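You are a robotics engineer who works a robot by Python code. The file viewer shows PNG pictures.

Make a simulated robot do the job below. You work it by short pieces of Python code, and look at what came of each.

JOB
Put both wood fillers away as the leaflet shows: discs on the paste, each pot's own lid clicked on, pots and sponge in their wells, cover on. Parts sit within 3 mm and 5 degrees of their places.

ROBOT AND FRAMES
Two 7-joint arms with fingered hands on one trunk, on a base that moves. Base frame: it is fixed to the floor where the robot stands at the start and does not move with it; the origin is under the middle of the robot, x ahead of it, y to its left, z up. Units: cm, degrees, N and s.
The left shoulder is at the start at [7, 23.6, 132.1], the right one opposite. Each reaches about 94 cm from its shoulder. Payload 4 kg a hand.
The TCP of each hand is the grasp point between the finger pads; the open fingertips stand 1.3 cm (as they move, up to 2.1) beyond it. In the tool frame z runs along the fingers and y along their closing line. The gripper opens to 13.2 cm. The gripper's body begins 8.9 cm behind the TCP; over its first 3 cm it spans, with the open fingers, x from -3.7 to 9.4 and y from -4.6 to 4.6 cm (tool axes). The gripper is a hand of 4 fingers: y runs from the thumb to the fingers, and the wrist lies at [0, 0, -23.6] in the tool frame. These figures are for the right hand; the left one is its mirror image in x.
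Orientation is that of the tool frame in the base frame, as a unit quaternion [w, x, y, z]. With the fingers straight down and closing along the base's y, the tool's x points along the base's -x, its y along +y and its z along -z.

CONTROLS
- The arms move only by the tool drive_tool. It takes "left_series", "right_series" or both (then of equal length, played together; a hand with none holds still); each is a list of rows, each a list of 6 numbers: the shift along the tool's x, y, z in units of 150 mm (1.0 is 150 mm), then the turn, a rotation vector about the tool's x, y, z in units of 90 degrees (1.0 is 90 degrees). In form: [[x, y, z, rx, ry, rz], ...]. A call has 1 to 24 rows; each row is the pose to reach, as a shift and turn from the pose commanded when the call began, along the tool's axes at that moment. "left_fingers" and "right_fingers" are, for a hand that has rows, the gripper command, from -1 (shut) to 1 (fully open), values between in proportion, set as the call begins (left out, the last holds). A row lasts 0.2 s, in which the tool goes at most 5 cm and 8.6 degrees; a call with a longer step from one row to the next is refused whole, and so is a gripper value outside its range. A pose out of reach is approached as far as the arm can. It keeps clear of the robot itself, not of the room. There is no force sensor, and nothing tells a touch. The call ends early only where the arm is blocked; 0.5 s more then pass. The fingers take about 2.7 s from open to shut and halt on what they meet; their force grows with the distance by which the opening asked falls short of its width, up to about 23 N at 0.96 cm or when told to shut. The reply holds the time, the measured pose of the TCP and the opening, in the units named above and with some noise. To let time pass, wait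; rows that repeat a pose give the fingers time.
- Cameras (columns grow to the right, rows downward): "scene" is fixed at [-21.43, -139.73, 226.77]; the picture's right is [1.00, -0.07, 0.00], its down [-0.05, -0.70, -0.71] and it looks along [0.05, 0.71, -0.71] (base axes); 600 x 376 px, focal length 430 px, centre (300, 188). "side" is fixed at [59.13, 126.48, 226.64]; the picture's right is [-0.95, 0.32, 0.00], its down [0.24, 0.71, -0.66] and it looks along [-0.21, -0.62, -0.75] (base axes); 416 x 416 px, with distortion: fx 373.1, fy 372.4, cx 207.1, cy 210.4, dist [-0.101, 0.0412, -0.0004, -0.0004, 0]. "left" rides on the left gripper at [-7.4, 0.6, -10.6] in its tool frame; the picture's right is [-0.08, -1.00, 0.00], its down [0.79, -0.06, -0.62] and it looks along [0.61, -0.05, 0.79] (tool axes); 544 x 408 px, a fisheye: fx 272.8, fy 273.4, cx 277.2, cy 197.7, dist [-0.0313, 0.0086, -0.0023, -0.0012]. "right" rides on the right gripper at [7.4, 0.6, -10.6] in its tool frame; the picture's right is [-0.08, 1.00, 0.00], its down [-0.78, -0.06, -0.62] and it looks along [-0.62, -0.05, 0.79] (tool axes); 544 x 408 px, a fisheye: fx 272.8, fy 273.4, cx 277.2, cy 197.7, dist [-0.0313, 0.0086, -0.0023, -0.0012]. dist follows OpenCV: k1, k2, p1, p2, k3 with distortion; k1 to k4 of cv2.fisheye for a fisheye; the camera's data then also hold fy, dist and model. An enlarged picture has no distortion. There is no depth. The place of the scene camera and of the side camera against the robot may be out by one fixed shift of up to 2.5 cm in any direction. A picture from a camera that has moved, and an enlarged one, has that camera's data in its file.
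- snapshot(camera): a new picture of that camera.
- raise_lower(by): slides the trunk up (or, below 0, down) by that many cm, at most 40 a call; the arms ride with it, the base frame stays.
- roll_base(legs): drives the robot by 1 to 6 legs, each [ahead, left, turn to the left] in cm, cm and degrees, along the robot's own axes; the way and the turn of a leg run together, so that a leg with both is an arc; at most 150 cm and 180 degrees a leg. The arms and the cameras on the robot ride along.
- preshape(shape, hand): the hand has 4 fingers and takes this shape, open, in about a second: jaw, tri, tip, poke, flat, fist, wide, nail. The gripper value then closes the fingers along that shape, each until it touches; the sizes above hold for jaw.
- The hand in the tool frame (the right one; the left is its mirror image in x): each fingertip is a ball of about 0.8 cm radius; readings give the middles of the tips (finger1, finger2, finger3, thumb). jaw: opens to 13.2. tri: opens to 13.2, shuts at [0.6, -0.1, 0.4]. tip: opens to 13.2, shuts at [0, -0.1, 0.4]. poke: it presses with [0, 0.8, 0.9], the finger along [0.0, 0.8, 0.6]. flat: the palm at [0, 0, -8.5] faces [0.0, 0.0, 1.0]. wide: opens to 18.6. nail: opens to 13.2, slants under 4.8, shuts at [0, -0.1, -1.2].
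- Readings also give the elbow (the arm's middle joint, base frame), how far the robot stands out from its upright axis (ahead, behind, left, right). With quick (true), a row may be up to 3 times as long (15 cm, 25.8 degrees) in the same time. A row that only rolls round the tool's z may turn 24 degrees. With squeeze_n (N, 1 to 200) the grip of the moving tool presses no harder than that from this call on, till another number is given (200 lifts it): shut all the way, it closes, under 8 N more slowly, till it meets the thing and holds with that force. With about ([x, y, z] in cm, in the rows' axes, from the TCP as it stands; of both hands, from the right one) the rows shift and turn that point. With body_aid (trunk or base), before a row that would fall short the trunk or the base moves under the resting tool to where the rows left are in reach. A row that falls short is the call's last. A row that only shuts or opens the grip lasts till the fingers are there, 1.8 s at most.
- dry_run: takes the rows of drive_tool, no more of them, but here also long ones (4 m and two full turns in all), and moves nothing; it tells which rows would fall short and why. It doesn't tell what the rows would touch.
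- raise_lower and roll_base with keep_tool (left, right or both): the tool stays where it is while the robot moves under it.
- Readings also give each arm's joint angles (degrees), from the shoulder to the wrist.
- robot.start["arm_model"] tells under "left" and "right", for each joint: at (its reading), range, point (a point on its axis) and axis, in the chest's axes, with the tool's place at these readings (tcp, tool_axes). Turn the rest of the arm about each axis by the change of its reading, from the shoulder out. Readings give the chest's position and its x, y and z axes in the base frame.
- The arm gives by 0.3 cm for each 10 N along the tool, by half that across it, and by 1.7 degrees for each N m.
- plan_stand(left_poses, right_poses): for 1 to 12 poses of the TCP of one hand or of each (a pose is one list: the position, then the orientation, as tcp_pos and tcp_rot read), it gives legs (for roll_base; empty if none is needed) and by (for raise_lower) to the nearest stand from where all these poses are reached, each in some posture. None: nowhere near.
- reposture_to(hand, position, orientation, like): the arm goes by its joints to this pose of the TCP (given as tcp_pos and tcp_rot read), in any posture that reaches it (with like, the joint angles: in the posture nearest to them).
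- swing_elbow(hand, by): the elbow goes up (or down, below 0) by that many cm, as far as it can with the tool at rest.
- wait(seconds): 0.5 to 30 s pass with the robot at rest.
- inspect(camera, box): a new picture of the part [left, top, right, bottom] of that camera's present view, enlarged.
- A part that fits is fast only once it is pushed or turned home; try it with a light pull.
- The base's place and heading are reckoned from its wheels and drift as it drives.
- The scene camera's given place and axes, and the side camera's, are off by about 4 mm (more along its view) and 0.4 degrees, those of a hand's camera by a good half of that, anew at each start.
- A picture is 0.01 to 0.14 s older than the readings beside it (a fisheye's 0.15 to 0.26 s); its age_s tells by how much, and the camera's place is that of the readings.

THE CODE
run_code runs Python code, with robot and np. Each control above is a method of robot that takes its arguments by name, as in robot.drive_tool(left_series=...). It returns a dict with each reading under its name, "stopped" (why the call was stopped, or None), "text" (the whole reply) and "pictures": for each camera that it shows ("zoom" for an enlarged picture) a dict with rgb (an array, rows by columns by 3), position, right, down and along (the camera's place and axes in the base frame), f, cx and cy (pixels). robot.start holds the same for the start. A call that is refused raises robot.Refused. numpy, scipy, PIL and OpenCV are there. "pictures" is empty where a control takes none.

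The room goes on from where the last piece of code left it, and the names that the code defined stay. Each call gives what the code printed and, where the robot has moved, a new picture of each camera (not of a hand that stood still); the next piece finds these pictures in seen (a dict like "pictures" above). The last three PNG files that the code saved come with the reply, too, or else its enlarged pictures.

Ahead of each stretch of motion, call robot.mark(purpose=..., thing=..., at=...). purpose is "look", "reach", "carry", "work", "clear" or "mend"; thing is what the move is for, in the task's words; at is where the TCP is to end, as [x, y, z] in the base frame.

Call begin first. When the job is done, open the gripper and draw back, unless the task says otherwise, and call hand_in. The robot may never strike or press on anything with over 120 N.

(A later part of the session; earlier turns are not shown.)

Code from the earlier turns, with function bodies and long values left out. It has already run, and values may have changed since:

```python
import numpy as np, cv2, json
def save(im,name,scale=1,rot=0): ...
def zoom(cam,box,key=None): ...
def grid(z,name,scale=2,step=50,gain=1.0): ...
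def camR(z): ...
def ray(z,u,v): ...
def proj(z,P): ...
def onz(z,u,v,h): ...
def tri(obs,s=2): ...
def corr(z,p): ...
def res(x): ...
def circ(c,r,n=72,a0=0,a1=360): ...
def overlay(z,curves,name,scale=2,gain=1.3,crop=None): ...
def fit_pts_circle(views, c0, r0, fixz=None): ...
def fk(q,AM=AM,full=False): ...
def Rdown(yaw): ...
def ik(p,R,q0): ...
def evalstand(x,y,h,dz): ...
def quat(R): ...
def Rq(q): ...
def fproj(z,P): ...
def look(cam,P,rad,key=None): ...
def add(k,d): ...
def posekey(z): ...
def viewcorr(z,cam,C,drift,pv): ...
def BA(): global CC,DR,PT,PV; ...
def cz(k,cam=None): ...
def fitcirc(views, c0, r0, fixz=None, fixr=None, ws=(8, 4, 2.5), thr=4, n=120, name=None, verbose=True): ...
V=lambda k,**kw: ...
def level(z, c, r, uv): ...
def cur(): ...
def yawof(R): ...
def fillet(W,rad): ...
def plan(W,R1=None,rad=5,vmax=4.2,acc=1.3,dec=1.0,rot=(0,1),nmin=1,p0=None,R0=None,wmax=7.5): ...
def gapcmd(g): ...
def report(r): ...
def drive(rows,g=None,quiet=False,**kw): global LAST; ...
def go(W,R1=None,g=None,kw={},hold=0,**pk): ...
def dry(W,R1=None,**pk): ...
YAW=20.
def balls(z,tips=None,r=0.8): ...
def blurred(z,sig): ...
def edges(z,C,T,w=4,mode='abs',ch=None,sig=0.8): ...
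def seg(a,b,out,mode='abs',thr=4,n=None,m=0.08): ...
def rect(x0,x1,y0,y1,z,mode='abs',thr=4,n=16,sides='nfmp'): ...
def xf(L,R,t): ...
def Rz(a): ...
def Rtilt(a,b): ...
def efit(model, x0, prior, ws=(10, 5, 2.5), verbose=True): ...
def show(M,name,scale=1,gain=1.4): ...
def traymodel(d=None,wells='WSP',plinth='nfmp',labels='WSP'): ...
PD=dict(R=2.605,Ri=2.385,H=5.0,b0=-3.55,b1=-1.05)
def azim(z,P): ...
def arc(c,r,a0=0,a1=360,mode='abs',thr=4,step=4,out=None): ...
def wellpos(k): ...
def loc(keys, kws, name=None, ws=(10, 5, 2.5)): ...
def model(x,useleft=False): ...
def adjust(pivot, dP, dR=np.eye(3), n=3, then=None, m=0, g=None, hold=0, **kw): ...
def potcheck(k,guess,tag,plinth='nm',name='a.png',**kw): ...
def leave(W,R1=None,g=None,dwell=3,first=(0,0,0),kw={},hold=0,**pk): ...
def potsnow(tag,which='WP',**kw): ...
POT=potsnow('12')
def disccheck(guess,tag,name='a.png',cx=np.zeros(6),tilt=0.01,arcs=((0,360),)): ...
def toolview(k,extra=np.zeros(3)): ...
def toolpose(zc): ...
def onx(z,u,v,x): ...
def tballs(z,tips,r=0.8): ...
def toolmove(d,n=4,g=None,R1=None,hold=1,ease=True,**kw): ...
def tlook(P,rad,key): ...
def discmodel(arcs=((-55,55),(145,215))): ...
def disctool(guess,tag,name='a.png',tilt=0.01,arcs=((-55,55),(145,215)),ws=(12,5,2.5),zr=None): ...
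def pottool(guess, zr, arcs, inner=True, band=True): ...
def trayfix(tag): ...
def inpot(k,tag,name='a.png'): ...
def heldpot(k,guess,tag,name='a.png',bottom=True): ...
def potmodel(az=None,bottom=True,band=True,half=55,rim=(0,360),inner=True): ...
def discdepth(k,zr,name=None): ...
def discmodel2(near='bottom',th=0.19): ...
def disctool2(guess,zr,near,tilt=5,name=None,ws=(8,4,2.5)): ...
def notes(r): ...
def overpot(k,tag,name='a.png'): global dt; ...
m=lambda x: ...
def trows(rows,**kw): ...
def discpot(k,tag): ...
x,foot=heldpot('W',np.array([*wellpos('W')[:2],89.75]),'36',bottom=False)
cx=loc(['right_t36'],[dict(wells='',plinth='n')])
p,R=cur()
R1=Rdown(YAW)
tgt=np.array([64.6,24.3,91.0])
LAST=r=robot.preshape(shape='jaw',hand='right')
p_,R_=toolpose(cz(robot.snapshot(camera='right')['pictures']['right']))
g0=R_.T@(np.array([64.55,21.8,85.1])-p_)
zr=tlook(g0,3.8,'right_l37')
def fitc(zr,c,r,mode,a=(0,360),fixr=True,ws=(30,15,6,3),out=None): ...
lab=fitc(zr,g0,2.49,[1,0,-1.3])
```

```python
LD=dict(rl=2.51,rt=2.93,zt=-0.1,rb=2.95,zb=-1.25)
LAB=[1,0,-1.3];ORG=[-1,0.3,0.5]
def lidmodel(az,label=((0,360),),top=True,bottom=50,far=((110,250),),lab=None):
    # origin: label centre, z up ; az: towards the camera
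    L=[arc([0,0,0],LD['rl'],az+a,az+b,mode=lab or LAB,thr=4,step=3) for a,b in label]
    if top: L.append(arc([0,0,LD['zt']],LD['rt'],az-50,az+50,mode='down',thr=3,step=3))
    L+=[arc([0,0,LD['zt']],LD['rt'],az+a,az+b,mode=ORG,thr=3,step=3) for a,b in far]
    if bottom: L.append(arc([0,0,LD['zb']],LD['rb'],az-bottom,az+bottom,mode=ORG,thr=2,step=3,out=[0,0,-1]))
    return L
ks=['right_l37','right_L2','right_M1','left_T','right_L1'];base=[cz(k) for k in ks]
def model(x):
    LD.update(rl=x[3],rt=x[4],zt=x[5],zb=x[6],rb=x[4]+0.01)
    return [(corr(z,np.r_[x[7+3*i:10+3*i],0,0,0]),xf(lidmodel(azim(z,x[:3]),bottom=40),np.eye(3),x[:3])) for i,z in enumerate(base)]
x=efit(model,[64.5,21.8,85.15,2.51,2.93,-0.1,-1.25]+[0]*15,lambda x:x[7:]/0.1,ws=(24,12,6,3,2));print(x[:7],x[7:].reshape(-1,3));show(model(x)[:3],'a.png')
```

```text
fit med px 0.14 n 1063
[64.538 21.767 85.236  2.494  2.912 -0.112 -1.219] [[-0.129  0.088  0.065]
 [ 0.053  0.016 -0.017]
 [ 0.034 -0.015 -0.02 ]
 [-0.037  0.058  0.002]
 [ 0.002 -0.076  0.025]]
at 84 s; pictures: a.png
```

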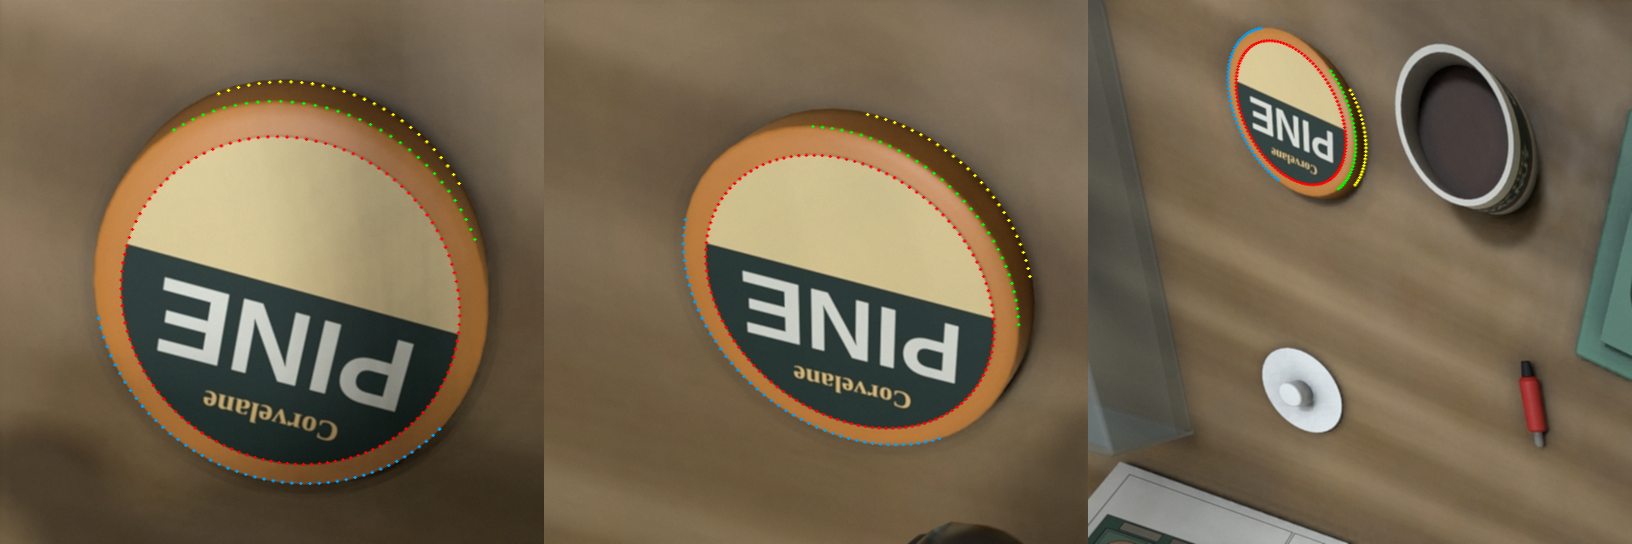

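```python
FL=np.diag([1.,-1,-1])
def lidtool(guess,tag,name='a.png',tilt=0.01,ws=(24,12,6,3),lab=None,**kw):
    zr=tlook(guess[:3],3.8,'right_l'+tag)
    L=xf(lidmodel(0,lab=lab,**kw),FL,np.zeros(3))
    m=lambda x:[(zr,xf(L,Rtilt(x[3],x[4]),x[:3]))]
    x=efit(m,[*guess[:3],0,0],lambda x:x[3:]/tilt,ws=ws);print('lid in tool',x)
    if name: overlay(zr,[e['P'] for e in m(x)[0][1]],name)
    return x
lt=lidtool(lab,'37',name=None)
p,R=cur();d=lt[:3]-[0,-0.1,0.12]
tgt=p+R@d
r=go([tgt+[0,0,3],tgt],Rdown(YAW),g=7.6,rad=2.5,vmax=1.8,acc=0.8,dec=0.4,hold=2)
lt=lidtool(np.array([0,-0.1,0.12]),'38')
```

```text
fit med px 0.21 n 230
lid in tool [ 1.143 -2.239  5.768  0.     0.001]
t 86.3 stopped None tcp [64.09 21.87 85.4 ] yaw 20.04 tilt [-0.08   0.451] gap 7.39 q [86.8, 43.7, -122.8, 129.4, -62.6, -23.5, 84.6] chest z 132.51
 tips [[2.25, 4.48, 0.5], [-0.03, 4.47, 0.46], [-2.38, 4.44, 0.48], [0.04, -4.54, 0.4]]
  fit med px 0.40 n 233
lid in tool [ 0.022 -0.215  0.189  0.001 -0.002]
at 86 s; pictures: scene, right, side, a.png
```

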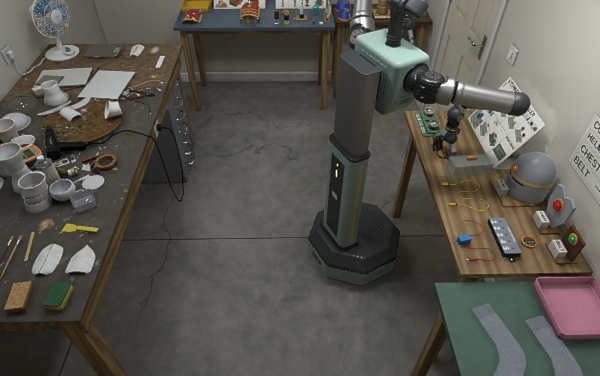

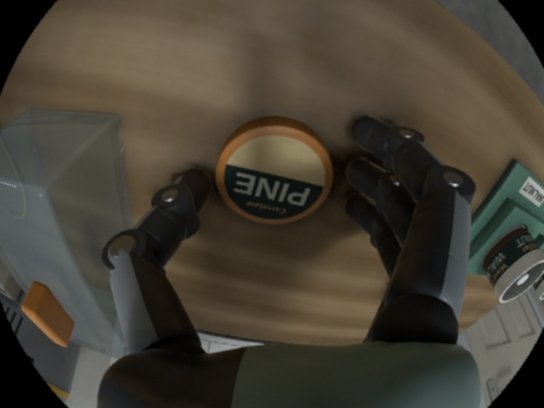

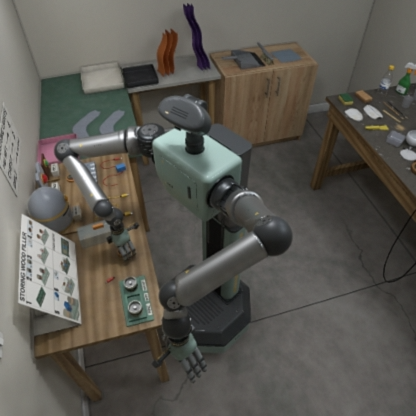

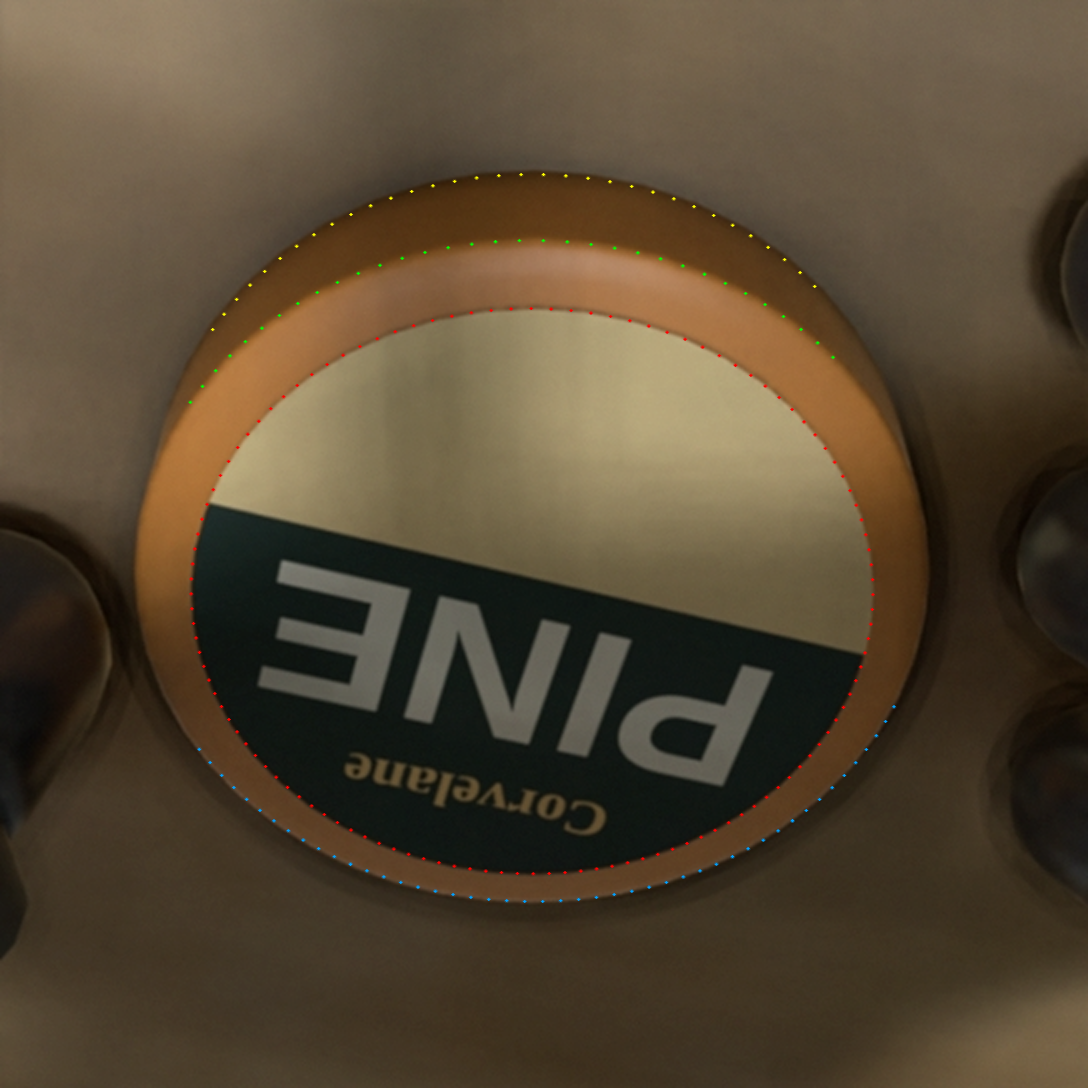

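```python
r=trows([[0,-0.08,0.04]]*6,g=0,squeeze_n=14)
robot.mark(purpose='carry',thing='pine lid',at=[65.6,53.6,90.2])
r=trows([[0,0,-z] for z in (0.2,0.7,1.4,2.0,2.0)])
lt=lidtool(np.array([0,-0.1,0.15]),'39',tilt=5,far=((150,210),))
```

```text
t 88.0 stopped None tcp [64.09 21.9  85.42] yaw 20.04 tilt [-0.08   0.451] gap 5.35 q [86.8, 43.8, -122.8, 129.5, -62.5, -23.5, 84.4] chest z 132.5
 tips [[2.32, 2.87, 0.5], [0.01, 3.57, 0.46], [-2.33, 2.91, 0.52], [-0.02, -3.94, 0.35]]
t 89.5 stopped None tcp [64.33 21.76 87.37] yaw 19.92 tilt [-0.04   0.226] gap 4.7 q [89.1, 44.4, -121.5, 131.6, -65.0, -21.5, 86.7] chest z 132.5
 tips [[2.3, 2.45, 0.56], [0.02, 3.31, 0.52], [-2.28, 2.41, 0.51], [0.02, -3.75, 0.32]]
  fit med px 0.21 n 197
lid in tool [-0.02  -0.235  0.153 -0.26  -1.216]
at 89 s; pictures: scene, right, side, a.png
```

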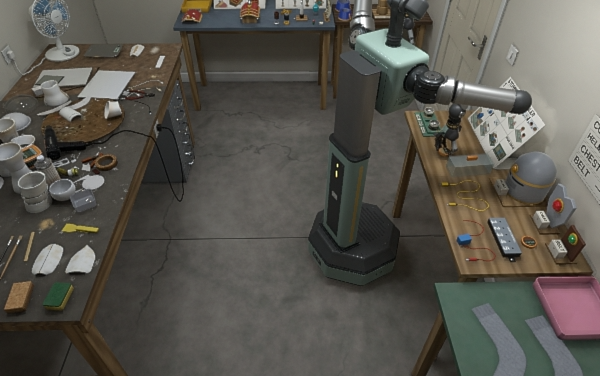

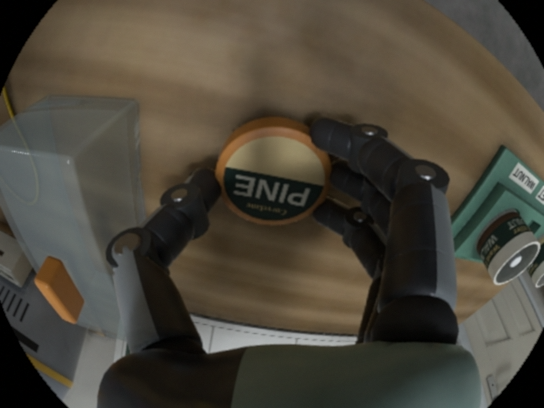

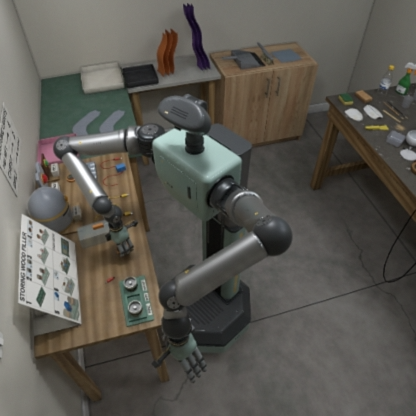

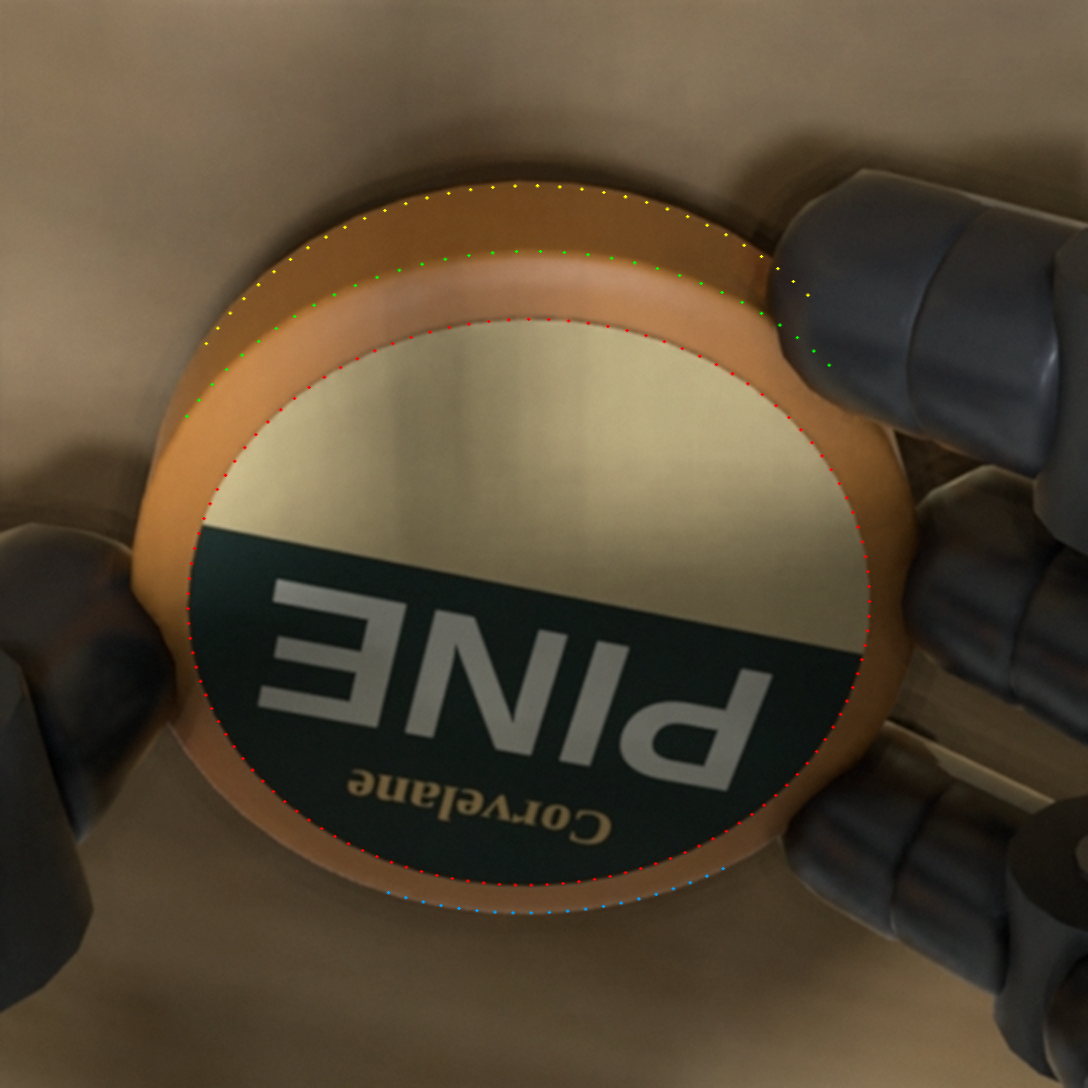

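```python
LD['zb']=-1.29
p,R=cur();R1=Rdown(YAW)@Rtilt(*lt[3:]).T
tgt=POT['P']+[0,0,0.8+1.29]-R1@lt[:3];print(tgt)
r=go([[p[0],p[1]+2,94.2],[tgt[0],tgt[1],94.2],tgt],R1,rad=[5,2],vmax=3.6,acc=1.0,dec=0.5,hold=2)
def lidpot(k,tag,name='a.png',lab=None,band=True,guess=None):
    global lt
    look('right',wellpos('S')+[-4,0,0],10,'right_t'+tag);cx=loc(['right_t'+tag],[dict(wells='',plinth='n')])
    p_,R_=toolpose(corr(cz('right_t'+tag),cx))
    lt=lidtool(lt,tag,name=None,tilt=5,far=((150,210),),ws=(12,6,3),lab=lab)
    zr=corr(cz('right_l'+tag),cx);c=R_@lt[:3]+p_;Rl=R_@Rtilt(*lt[3:])@FL;n=Rl[:,2]
    pot=POT[k].copy();az=azim(zr,pot)
    look('right',pot-[0,0,1],4,'right_p'+tag);zp=corr(cz('right_p'+tag),cx)
    L=potmodel(az,half=45,rim=None,bottom=False)
    m=lambda x:[(zp,xf(L,np.eye(3),np.r_[x,pot[2]]))]
    x=efit(m,pot[:2],lambda x:(x-pot[:2])/0.5,ws=(12,6,3));pot[:2]=x
    mouth=c+n*LD['zb']
    print('pot',pot,'off well',pot-wellpos(k));print('lid top',c,'tilt',np.degrees(n[:2]),'mouth-rim',mouth-pot,'top-rim',c-pot)
    overlay(zp,[e['P'] for e in m(x)[0][1]]+[circ(pot,2.605),circ([0,0,0],LD['rl'])@Rl.T+c,circ([0,0,LD['zb']],LD['rb'])@Rl.T+c],name)
    return mouth,pot,np.degrees(n[:2])
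mouth,pot,tl=lidpot('P','40')
```

```text
[65.513 53.772 92.017]
t 93.2 stopped None tcp [65.47 54.   91.97] yaw 19.81 tilt [-0.536  1.07 ] gap 4.72 q [92.5, -4.1, -109.9, 83.6, -69.0, 4.5, 92.3] chest z 132.39
 tips [[2.3, 2.45, 0.56], [0.02, 3.31, 0.52], [-2.28, 2.41, 0.51], [0.02, -3.75, 0.32]]
  fit med px 0.12 n 168
  cam corr [-0.053  0.036  0.002] [ 0.031  0.035 -0.044]
  fit med px 0.15 n 181
lid in tool [-0.036 -0.242  0.167 -0.196 -1.286]
  fit med px 0.13 n 67
pot [65.605 53.568 89.769] off well [ 0.01  -0.123  3.915]
lid top [65.736 53.928 91.781] tilt [-0.128  0.058] mouth-rim [0.134 0.359 0.722] top-rim [0.131 0.36  2.012]
at 93 s; pictures: scene, right, side, a.png
```

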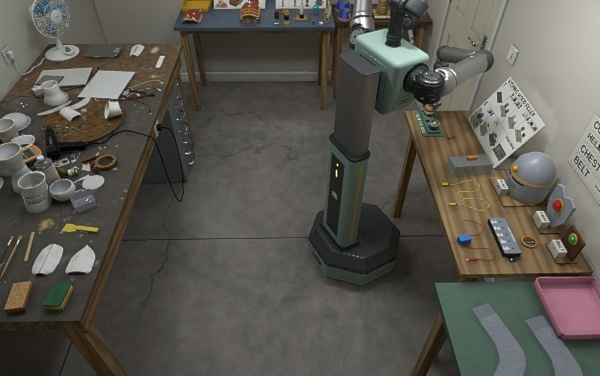

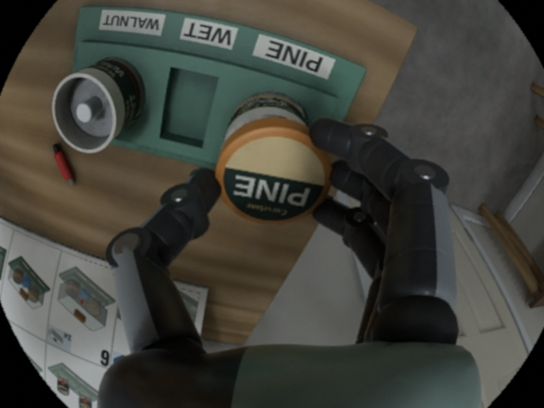

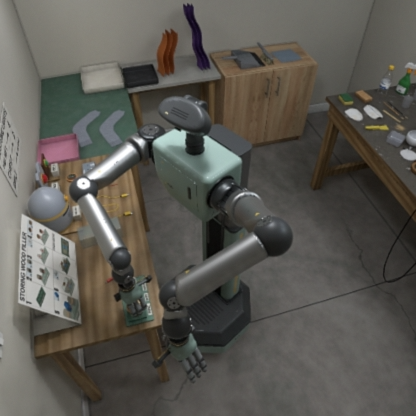

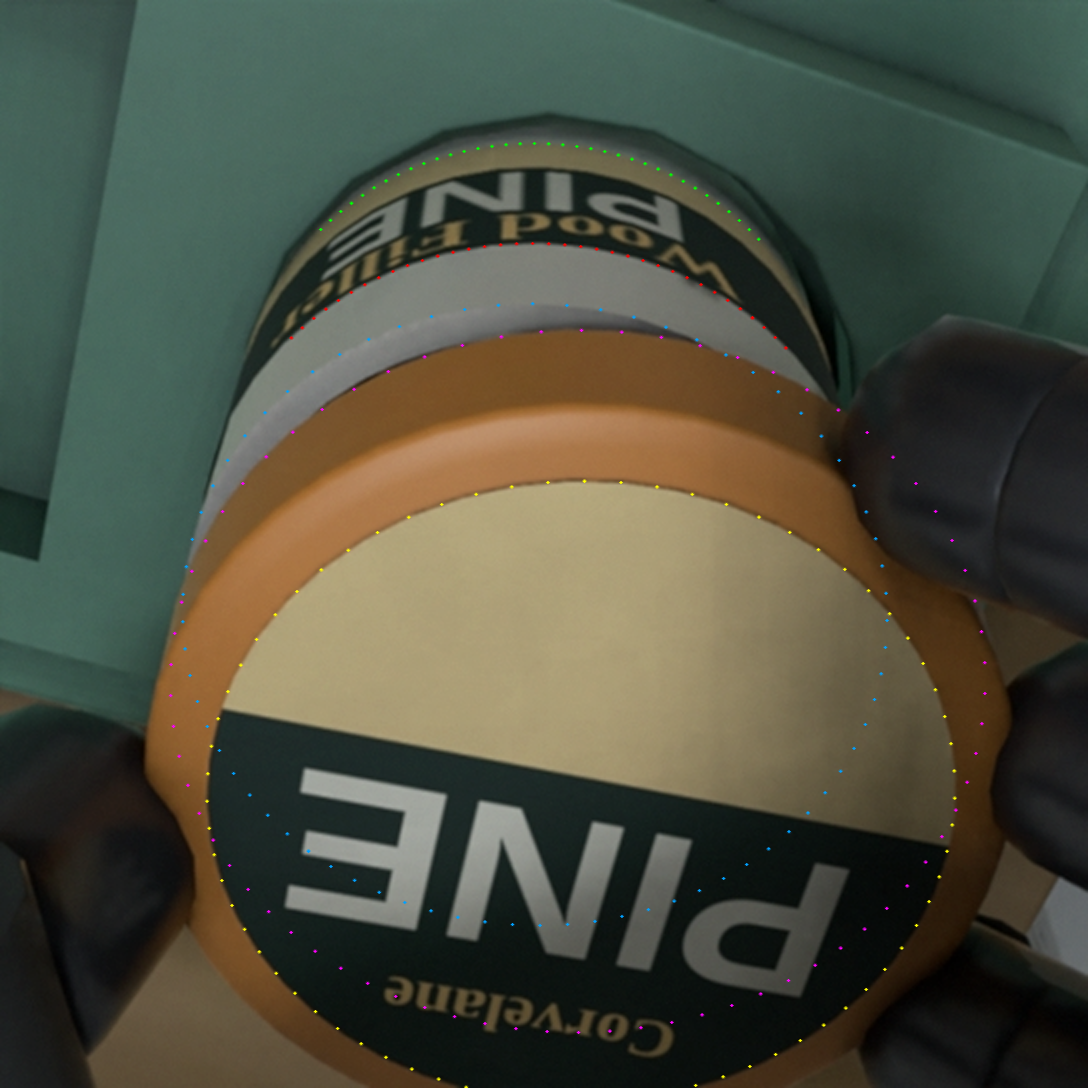

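```python
d=pot-mouth;d[2]=-0.5
r=adjust(mouth,d,n=2,hold=2)
mouth,pot,tl=lidpot('P','41')
def leftcheck(k,tag,curves,name='b.png',rad=4.2):
    look('left',[64,48,85],9,'left_t'+tag);cl=loc(['left_t'+tag],[dict(wells='',plinth='nfp')],ws=(14,8,4,2.5))
    look('left',POT[k],rad,'left_d'+tag);zl=corr(cz('left_d'+tag),cl);overlay(zl,curves,name);return zl
zl=leftcheck('P','41',[circ(pot+[0,0,PD['b1']],2.61),circ(pot,2.605),circ(mouth,LD['rb']),circ(mouth+[0,0,1.29],LD['rl'])])
```

```text
t 94.1 stopped None tcp [65.41 53.61 91.37] yaw 19.81 tilt [-0.423  1.089] gap 4.7 q [92.0, -3.6, -110.2, 84.6, -68.6, 3.6, 92.6] chest z 132.39
 tips [[2.3, 2.45, 0.56], [0.02, 3.31, 0.52], [-2.28, 2.41, 0.51], [0.02, -3.75, 0.32]]
  fit med px 0.11 n 168
  cam corr [ 0.047  0.051 -0.129] [ 0.007  0.019 -0.007]
  fit med px 0.15 n 187
lid in tool [-0.036 -0.242  0.167 -0.191 -1.267]
  fit med px 0.12 n 67
pot [65.605 53.555 89.769] off well [ 0.01  -0.137  3.915]
lid top [65.589 53.452 91.242] tilt [-0.185 -0.045] mouth-rim [-0.012 -0.102  0.183] top-rim [-0.017 -0.103  1.473]
  fit med px 0.09 n 177
  cam corr [-0.034 -0.122 -0.065] [ 0.049  0.035 -0.012]
at 94 s; pictures: scene, right, side, a.png, b.png
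```

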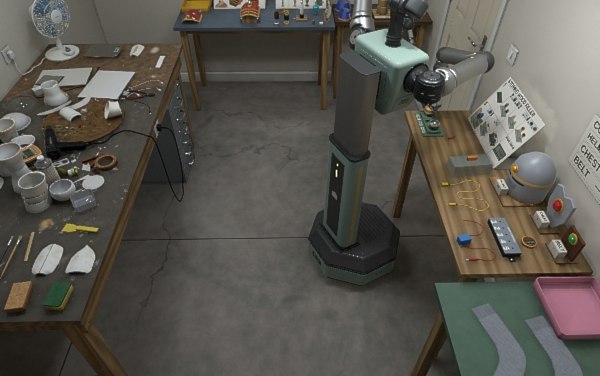

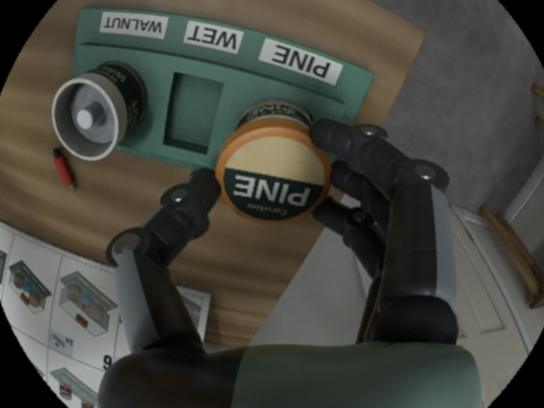

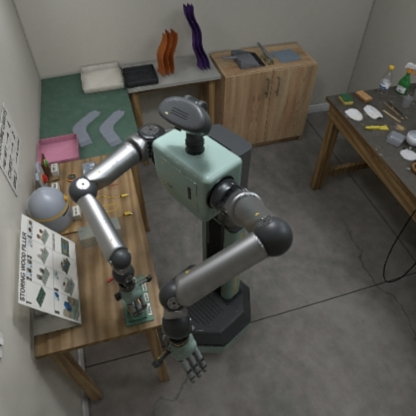

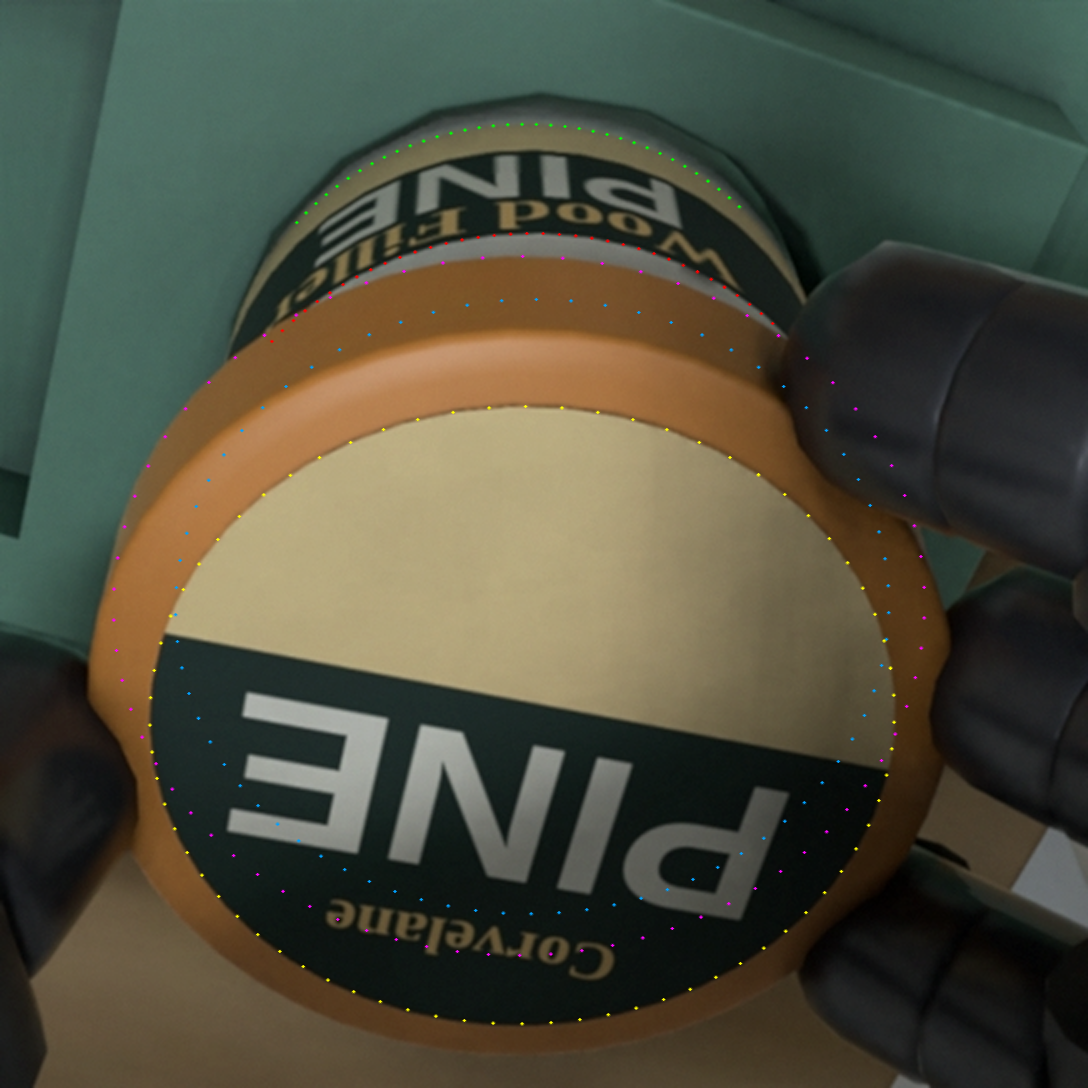

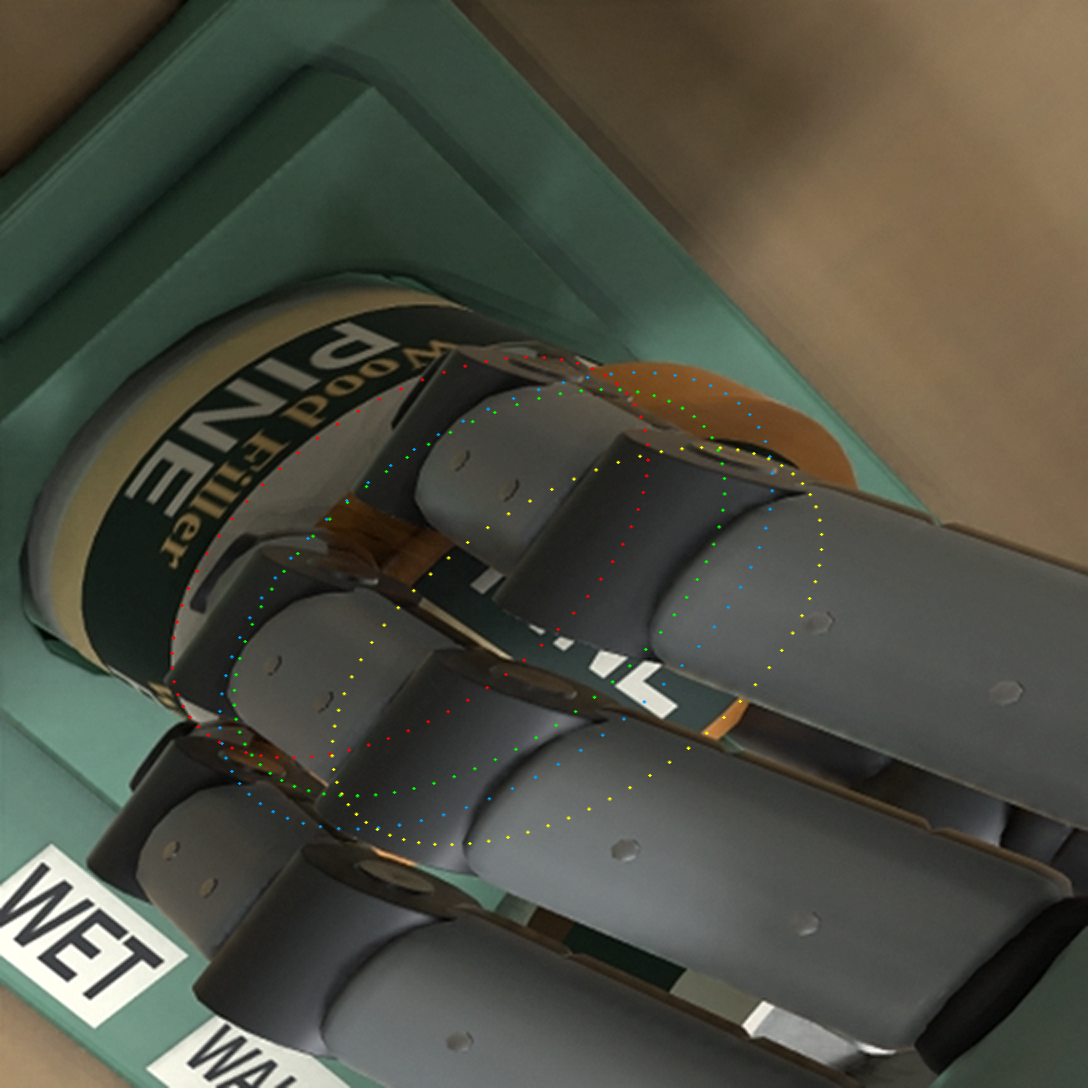

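```python
r=adjust(mouth,[-0.015,0.085,-0.1],n=1,then=[0,0,-0.5],m=2,hold=2)
mouth,pot,tl=lidpot('P','42')
```

```text
t 95.2 stopped None tcp [65.22 53.6  90.81] yaw 20.03 tilt [-0.65   1.048] gap 4.61 q [91.2, -3.8, -110.6, 84.0, -68.2, 3.1, 92.3] chest z 132.39
 tips [[2.3, 2.45, 0.56], [0.02, 3.31, 0.52], [-2.29, 2.36, 0.63], [0.02, -3.75, 0.32]]
  fit med px 0.12 n 168
  cam corr [ 0.016  0.171 -0.025] [ 0.013  0.037 -0.026]
  fit med px 0.19 n 198
lid in tool [-0.042 -0.231  0.19   1.122 -1.682]
  fit med px 0.10 n 34
pot [65.514 53.524 89.769] off well [-0.082 -0.167  3.915]
lid top [65.483 53.494 90.504] tilt [0.985 0.765] mouth-rim [-0.053 -0.047 -0.555] top-rim [-0.031 -0.03   0.735]
at 95 s; pictures: scene, right, side, a.png
```

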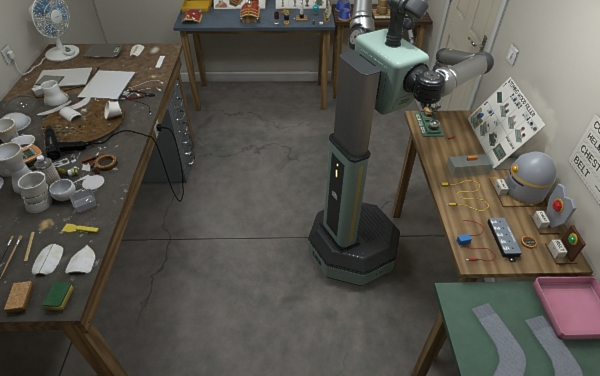

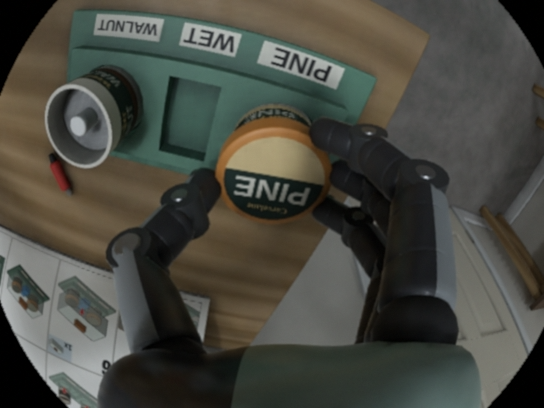

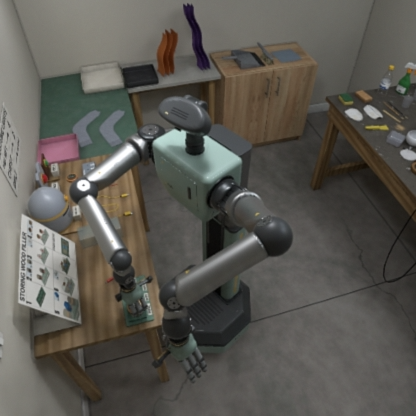

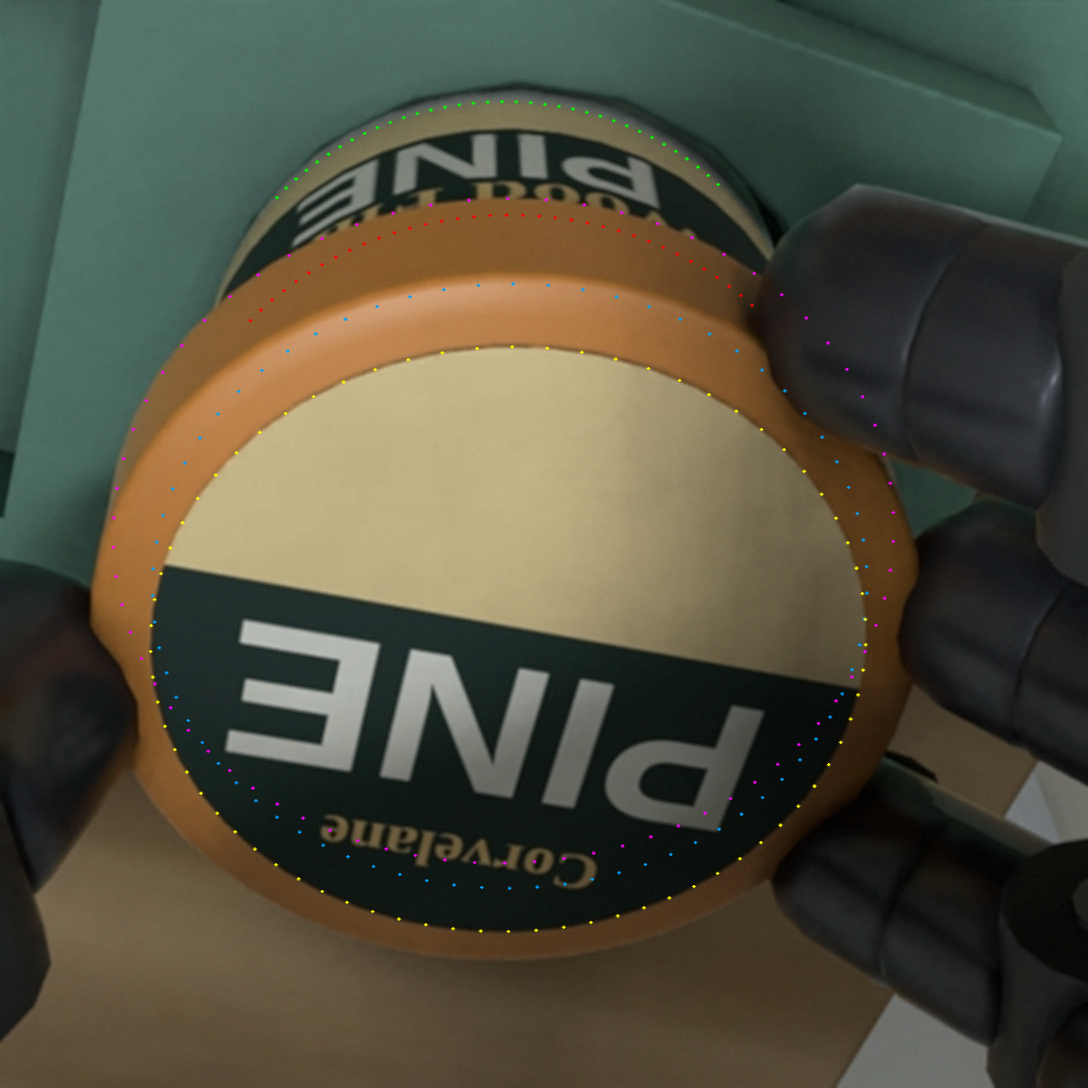

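```python
robot.mark(purpose='work',thing='pine lid',at=[65.3,53.7,90.3])
r=adjust(mouth,[0.09,0.13,-0.2],n=1,then=[0,0,-0.7],m=3,hold=2)
mouth,pot,tl=lidpot('P','43')
```

```text
t 96.5 stopped None tcp [65.35 53.71 90.35] yaw 19.92 tilt [-0.483  1.427] gap 4.65 q [90.6, -4.2, -111.0, 83.0, -67.7, 2.9, 91.7] chest z 132.4
 tips [[2.3, 2.45, 0.56], [0.02, 3.31, 0.52], [-2.29, 2.36, 0.63], [0.02, -3.75, 0.32]]
  fit med px 0.12 n 168
  cam corr [-0.071  0.027 -0.029] [ 0.03  -0.     0.007]
  fit med px 0.19 n 197
lid in tool [-0.026 -0.24   0.092  0.221 -1.477]
  fit med px 0.09 n 33
pot [65.558 53.673 89.769] off well [-0.037 -0.018  3.915]
lid top [65.544 53.678 90.116] tilt [0.1   0.149] mouth-rim [-0.016  0.001 -0.943] top-rim [-0.014  0.004  0.347]
at 97 s; pictures: scene, right, side, a.png
```

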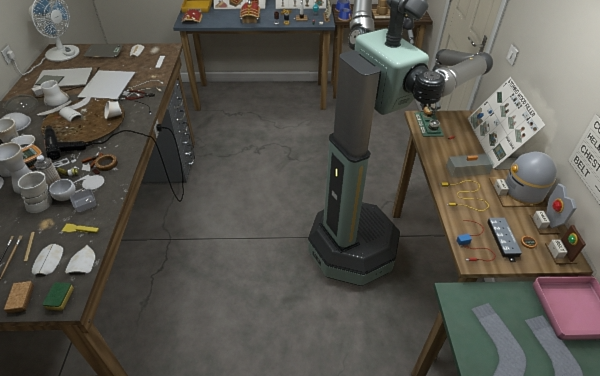

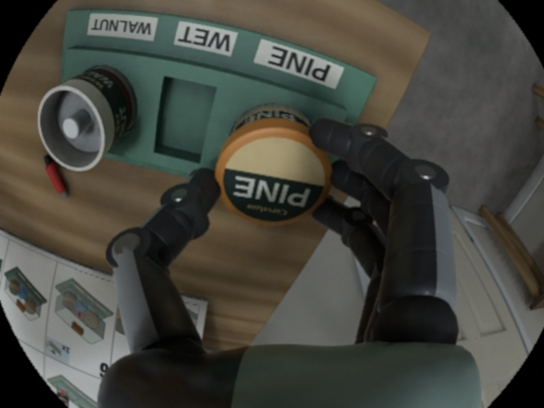

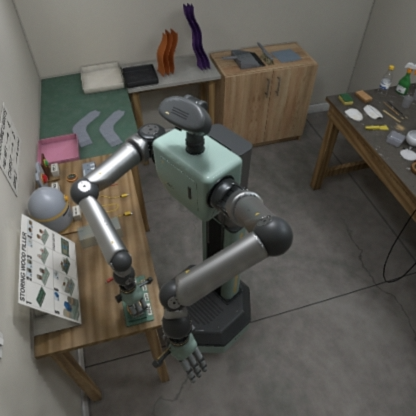

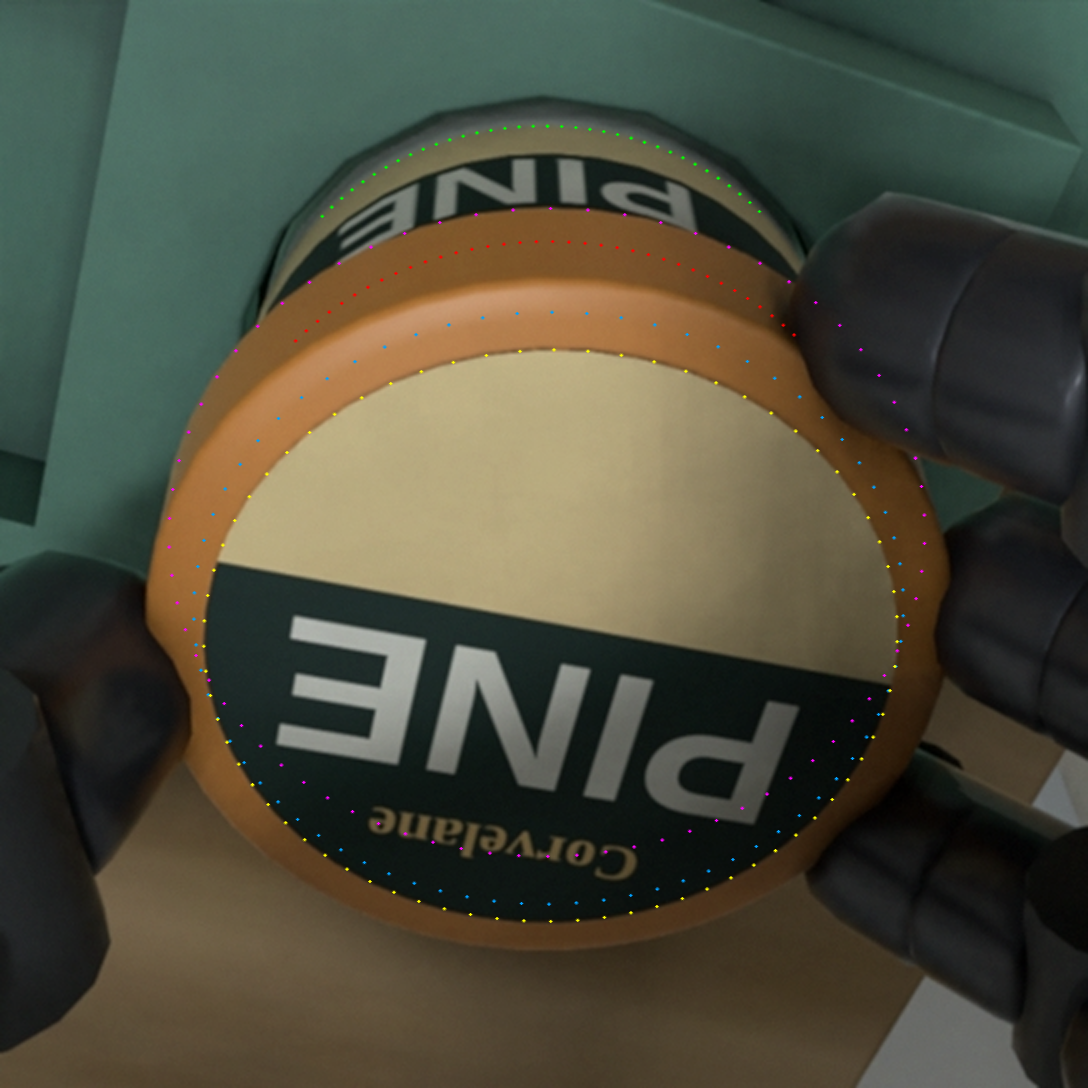

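```python
r=trows([[0,0,0.25],[0,0,0.5],[0,0,0.5],[0,0,0.5]],g=0,squeeze_n=22)
mouth,pot,tl=lidpot('P','44')
```

```text
t 97.4 stopped None tcp [65.34 53.87 90.17] yaw 19.93 tilt [-0.238  1.354] gap 4.66 q [90.4, -4.4, -111.1, 82.5, -67.7, 2.8, 91.6] chest z 132.38
 tips [[2.3, 2.34, 0.54], [-0.01, 3.21, 0.47], [-2.26, 2.3, 0.49], [0.02, -3.75, 0.32]]
  fit med px 0.11 n 168
  cam corr [-0.028  0.066 -0.016] [ 0.02   0.052 -0.035]
  fit med px 0.21 n 198
lid in tool [-0.028 -0.277 -0.03   0.227 -1.468]
  fit med px 0.13 n 34
pot [65.557 53.686 89.769] off well [-0.039 -0.006  3.915]
lid top [65.552 53.688 90.095] tilt [0.074 0.145] mouth-rim [-0.007 -0.001 -0.964] top-rim [-0.005  0.002  0.326]
at 97 s; pictures: scene, side, a.png
```

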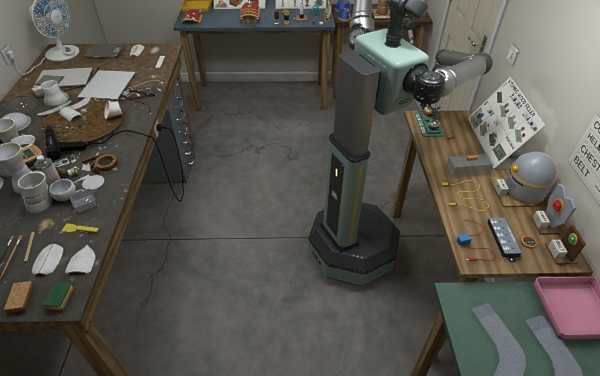

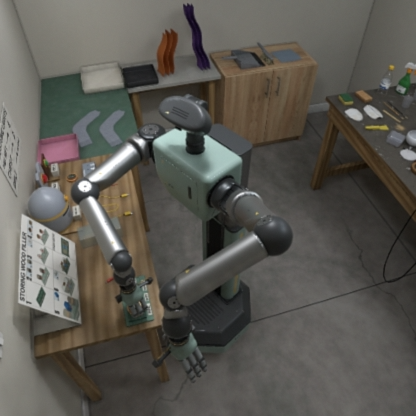

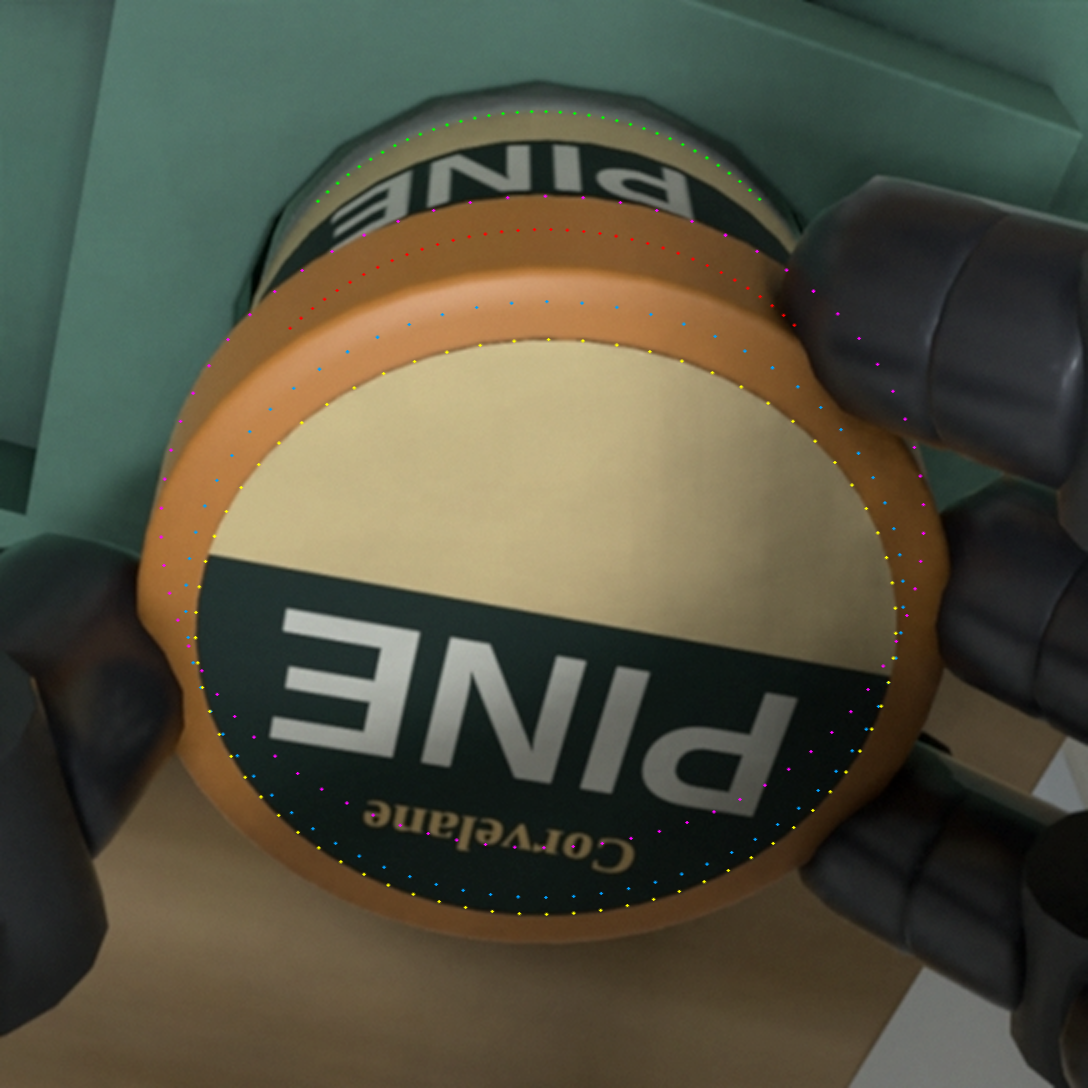

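```python
r=trows([[0,0,-0.5],[0,0,-0.9],[0,0,-1.25],[0,0,-1.25],[0,0,-1.25]])
def pullcheck(k,tag,lab=None):
    global lt
    look('right',wellpos('S')+[-4,0,0],10,'right_t'+tag);cx=loc(['right_t'+tag],[dict(wells='',plinth='n')])
    p_,R_=toolpose(corr(cz('right_t'+tag),cx))
    lt=lidtool(lt,tag,name=None,tilt=5,far=((150,210),),ws=(12,6,3),lab=lab)
    c=R_@lt[:3]+p_;Rl=R_@Rtilt(*lt[3:])@FL
    look('right',c-[0,0,1.3],4,'right_p'+tag);zp=corr(cz('right_p'+tag),cx);az=azim(zp,c)
    m=lambda x:[(zp,xf(potmodel(az,half=40,rim=None,bottom=False)[1:],Rl,c+Rl@np.array([0,0,-x[0]])))]
    x=efit(m,[0.33],lambda x:[],ws=(20,10,4));print('lid top',c,'tilt',np.degrees(Rl[:2,2]),'off well',c-wellpos(k),'lid top over the rim',x)
    overlay(zp,[e['P'] for e in m(x)[0][1]]+[circ([0,0,0],LD['rl'])@Rl.T+c,circ([0,0,LD['zb']],LD['rb'])@Rl.T+c],'a.png');return c
c=pullcheck('P','45')
```

```text
t 98.5 stopped None tcp [65.33 53.81 90.63] yaw 20.03 tilt [-0.538  1.068] gap 4.58 q [90.9, -4.2, -110.5, 83.2, -68.4, 3.1, 91.9] chest z 132.38
 tips [[2.3, 2.34, 0.54], [-0.07, 3.24, 0.52], [-2.21, 2.47, 0.55], [0.01, -3.69, 0.32]]
  fit med px 0.12 n 168
  cam corr [ 0.141 -0.043 -0.072] [ 0.004 -0.002 -0.049]
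  fit med px 0.21 n 198
lid in tool [-0.029 -0.243  0.144  0.24  -1.544]
numpy/_core/fromnumeric.py:3860: RuntimeWarning: Mean of empty slice.
  return _methods._mean(a, axis=axis, dtype=dtype,
numpy/_core/_methods.py:144: RuntimeWarning: invalid value encountered in scalar divide
  ret = ret.dtype.type(ret / rcount)
  fit med px nan n 0
lid top [65.62  53.668 90.36 ] tilt [0.212 0.403] off well [ 0.024 -0.024  4.505] lid top over the rim [-0.232]
at 99 s; pictures: scene, right, side, a.png
```

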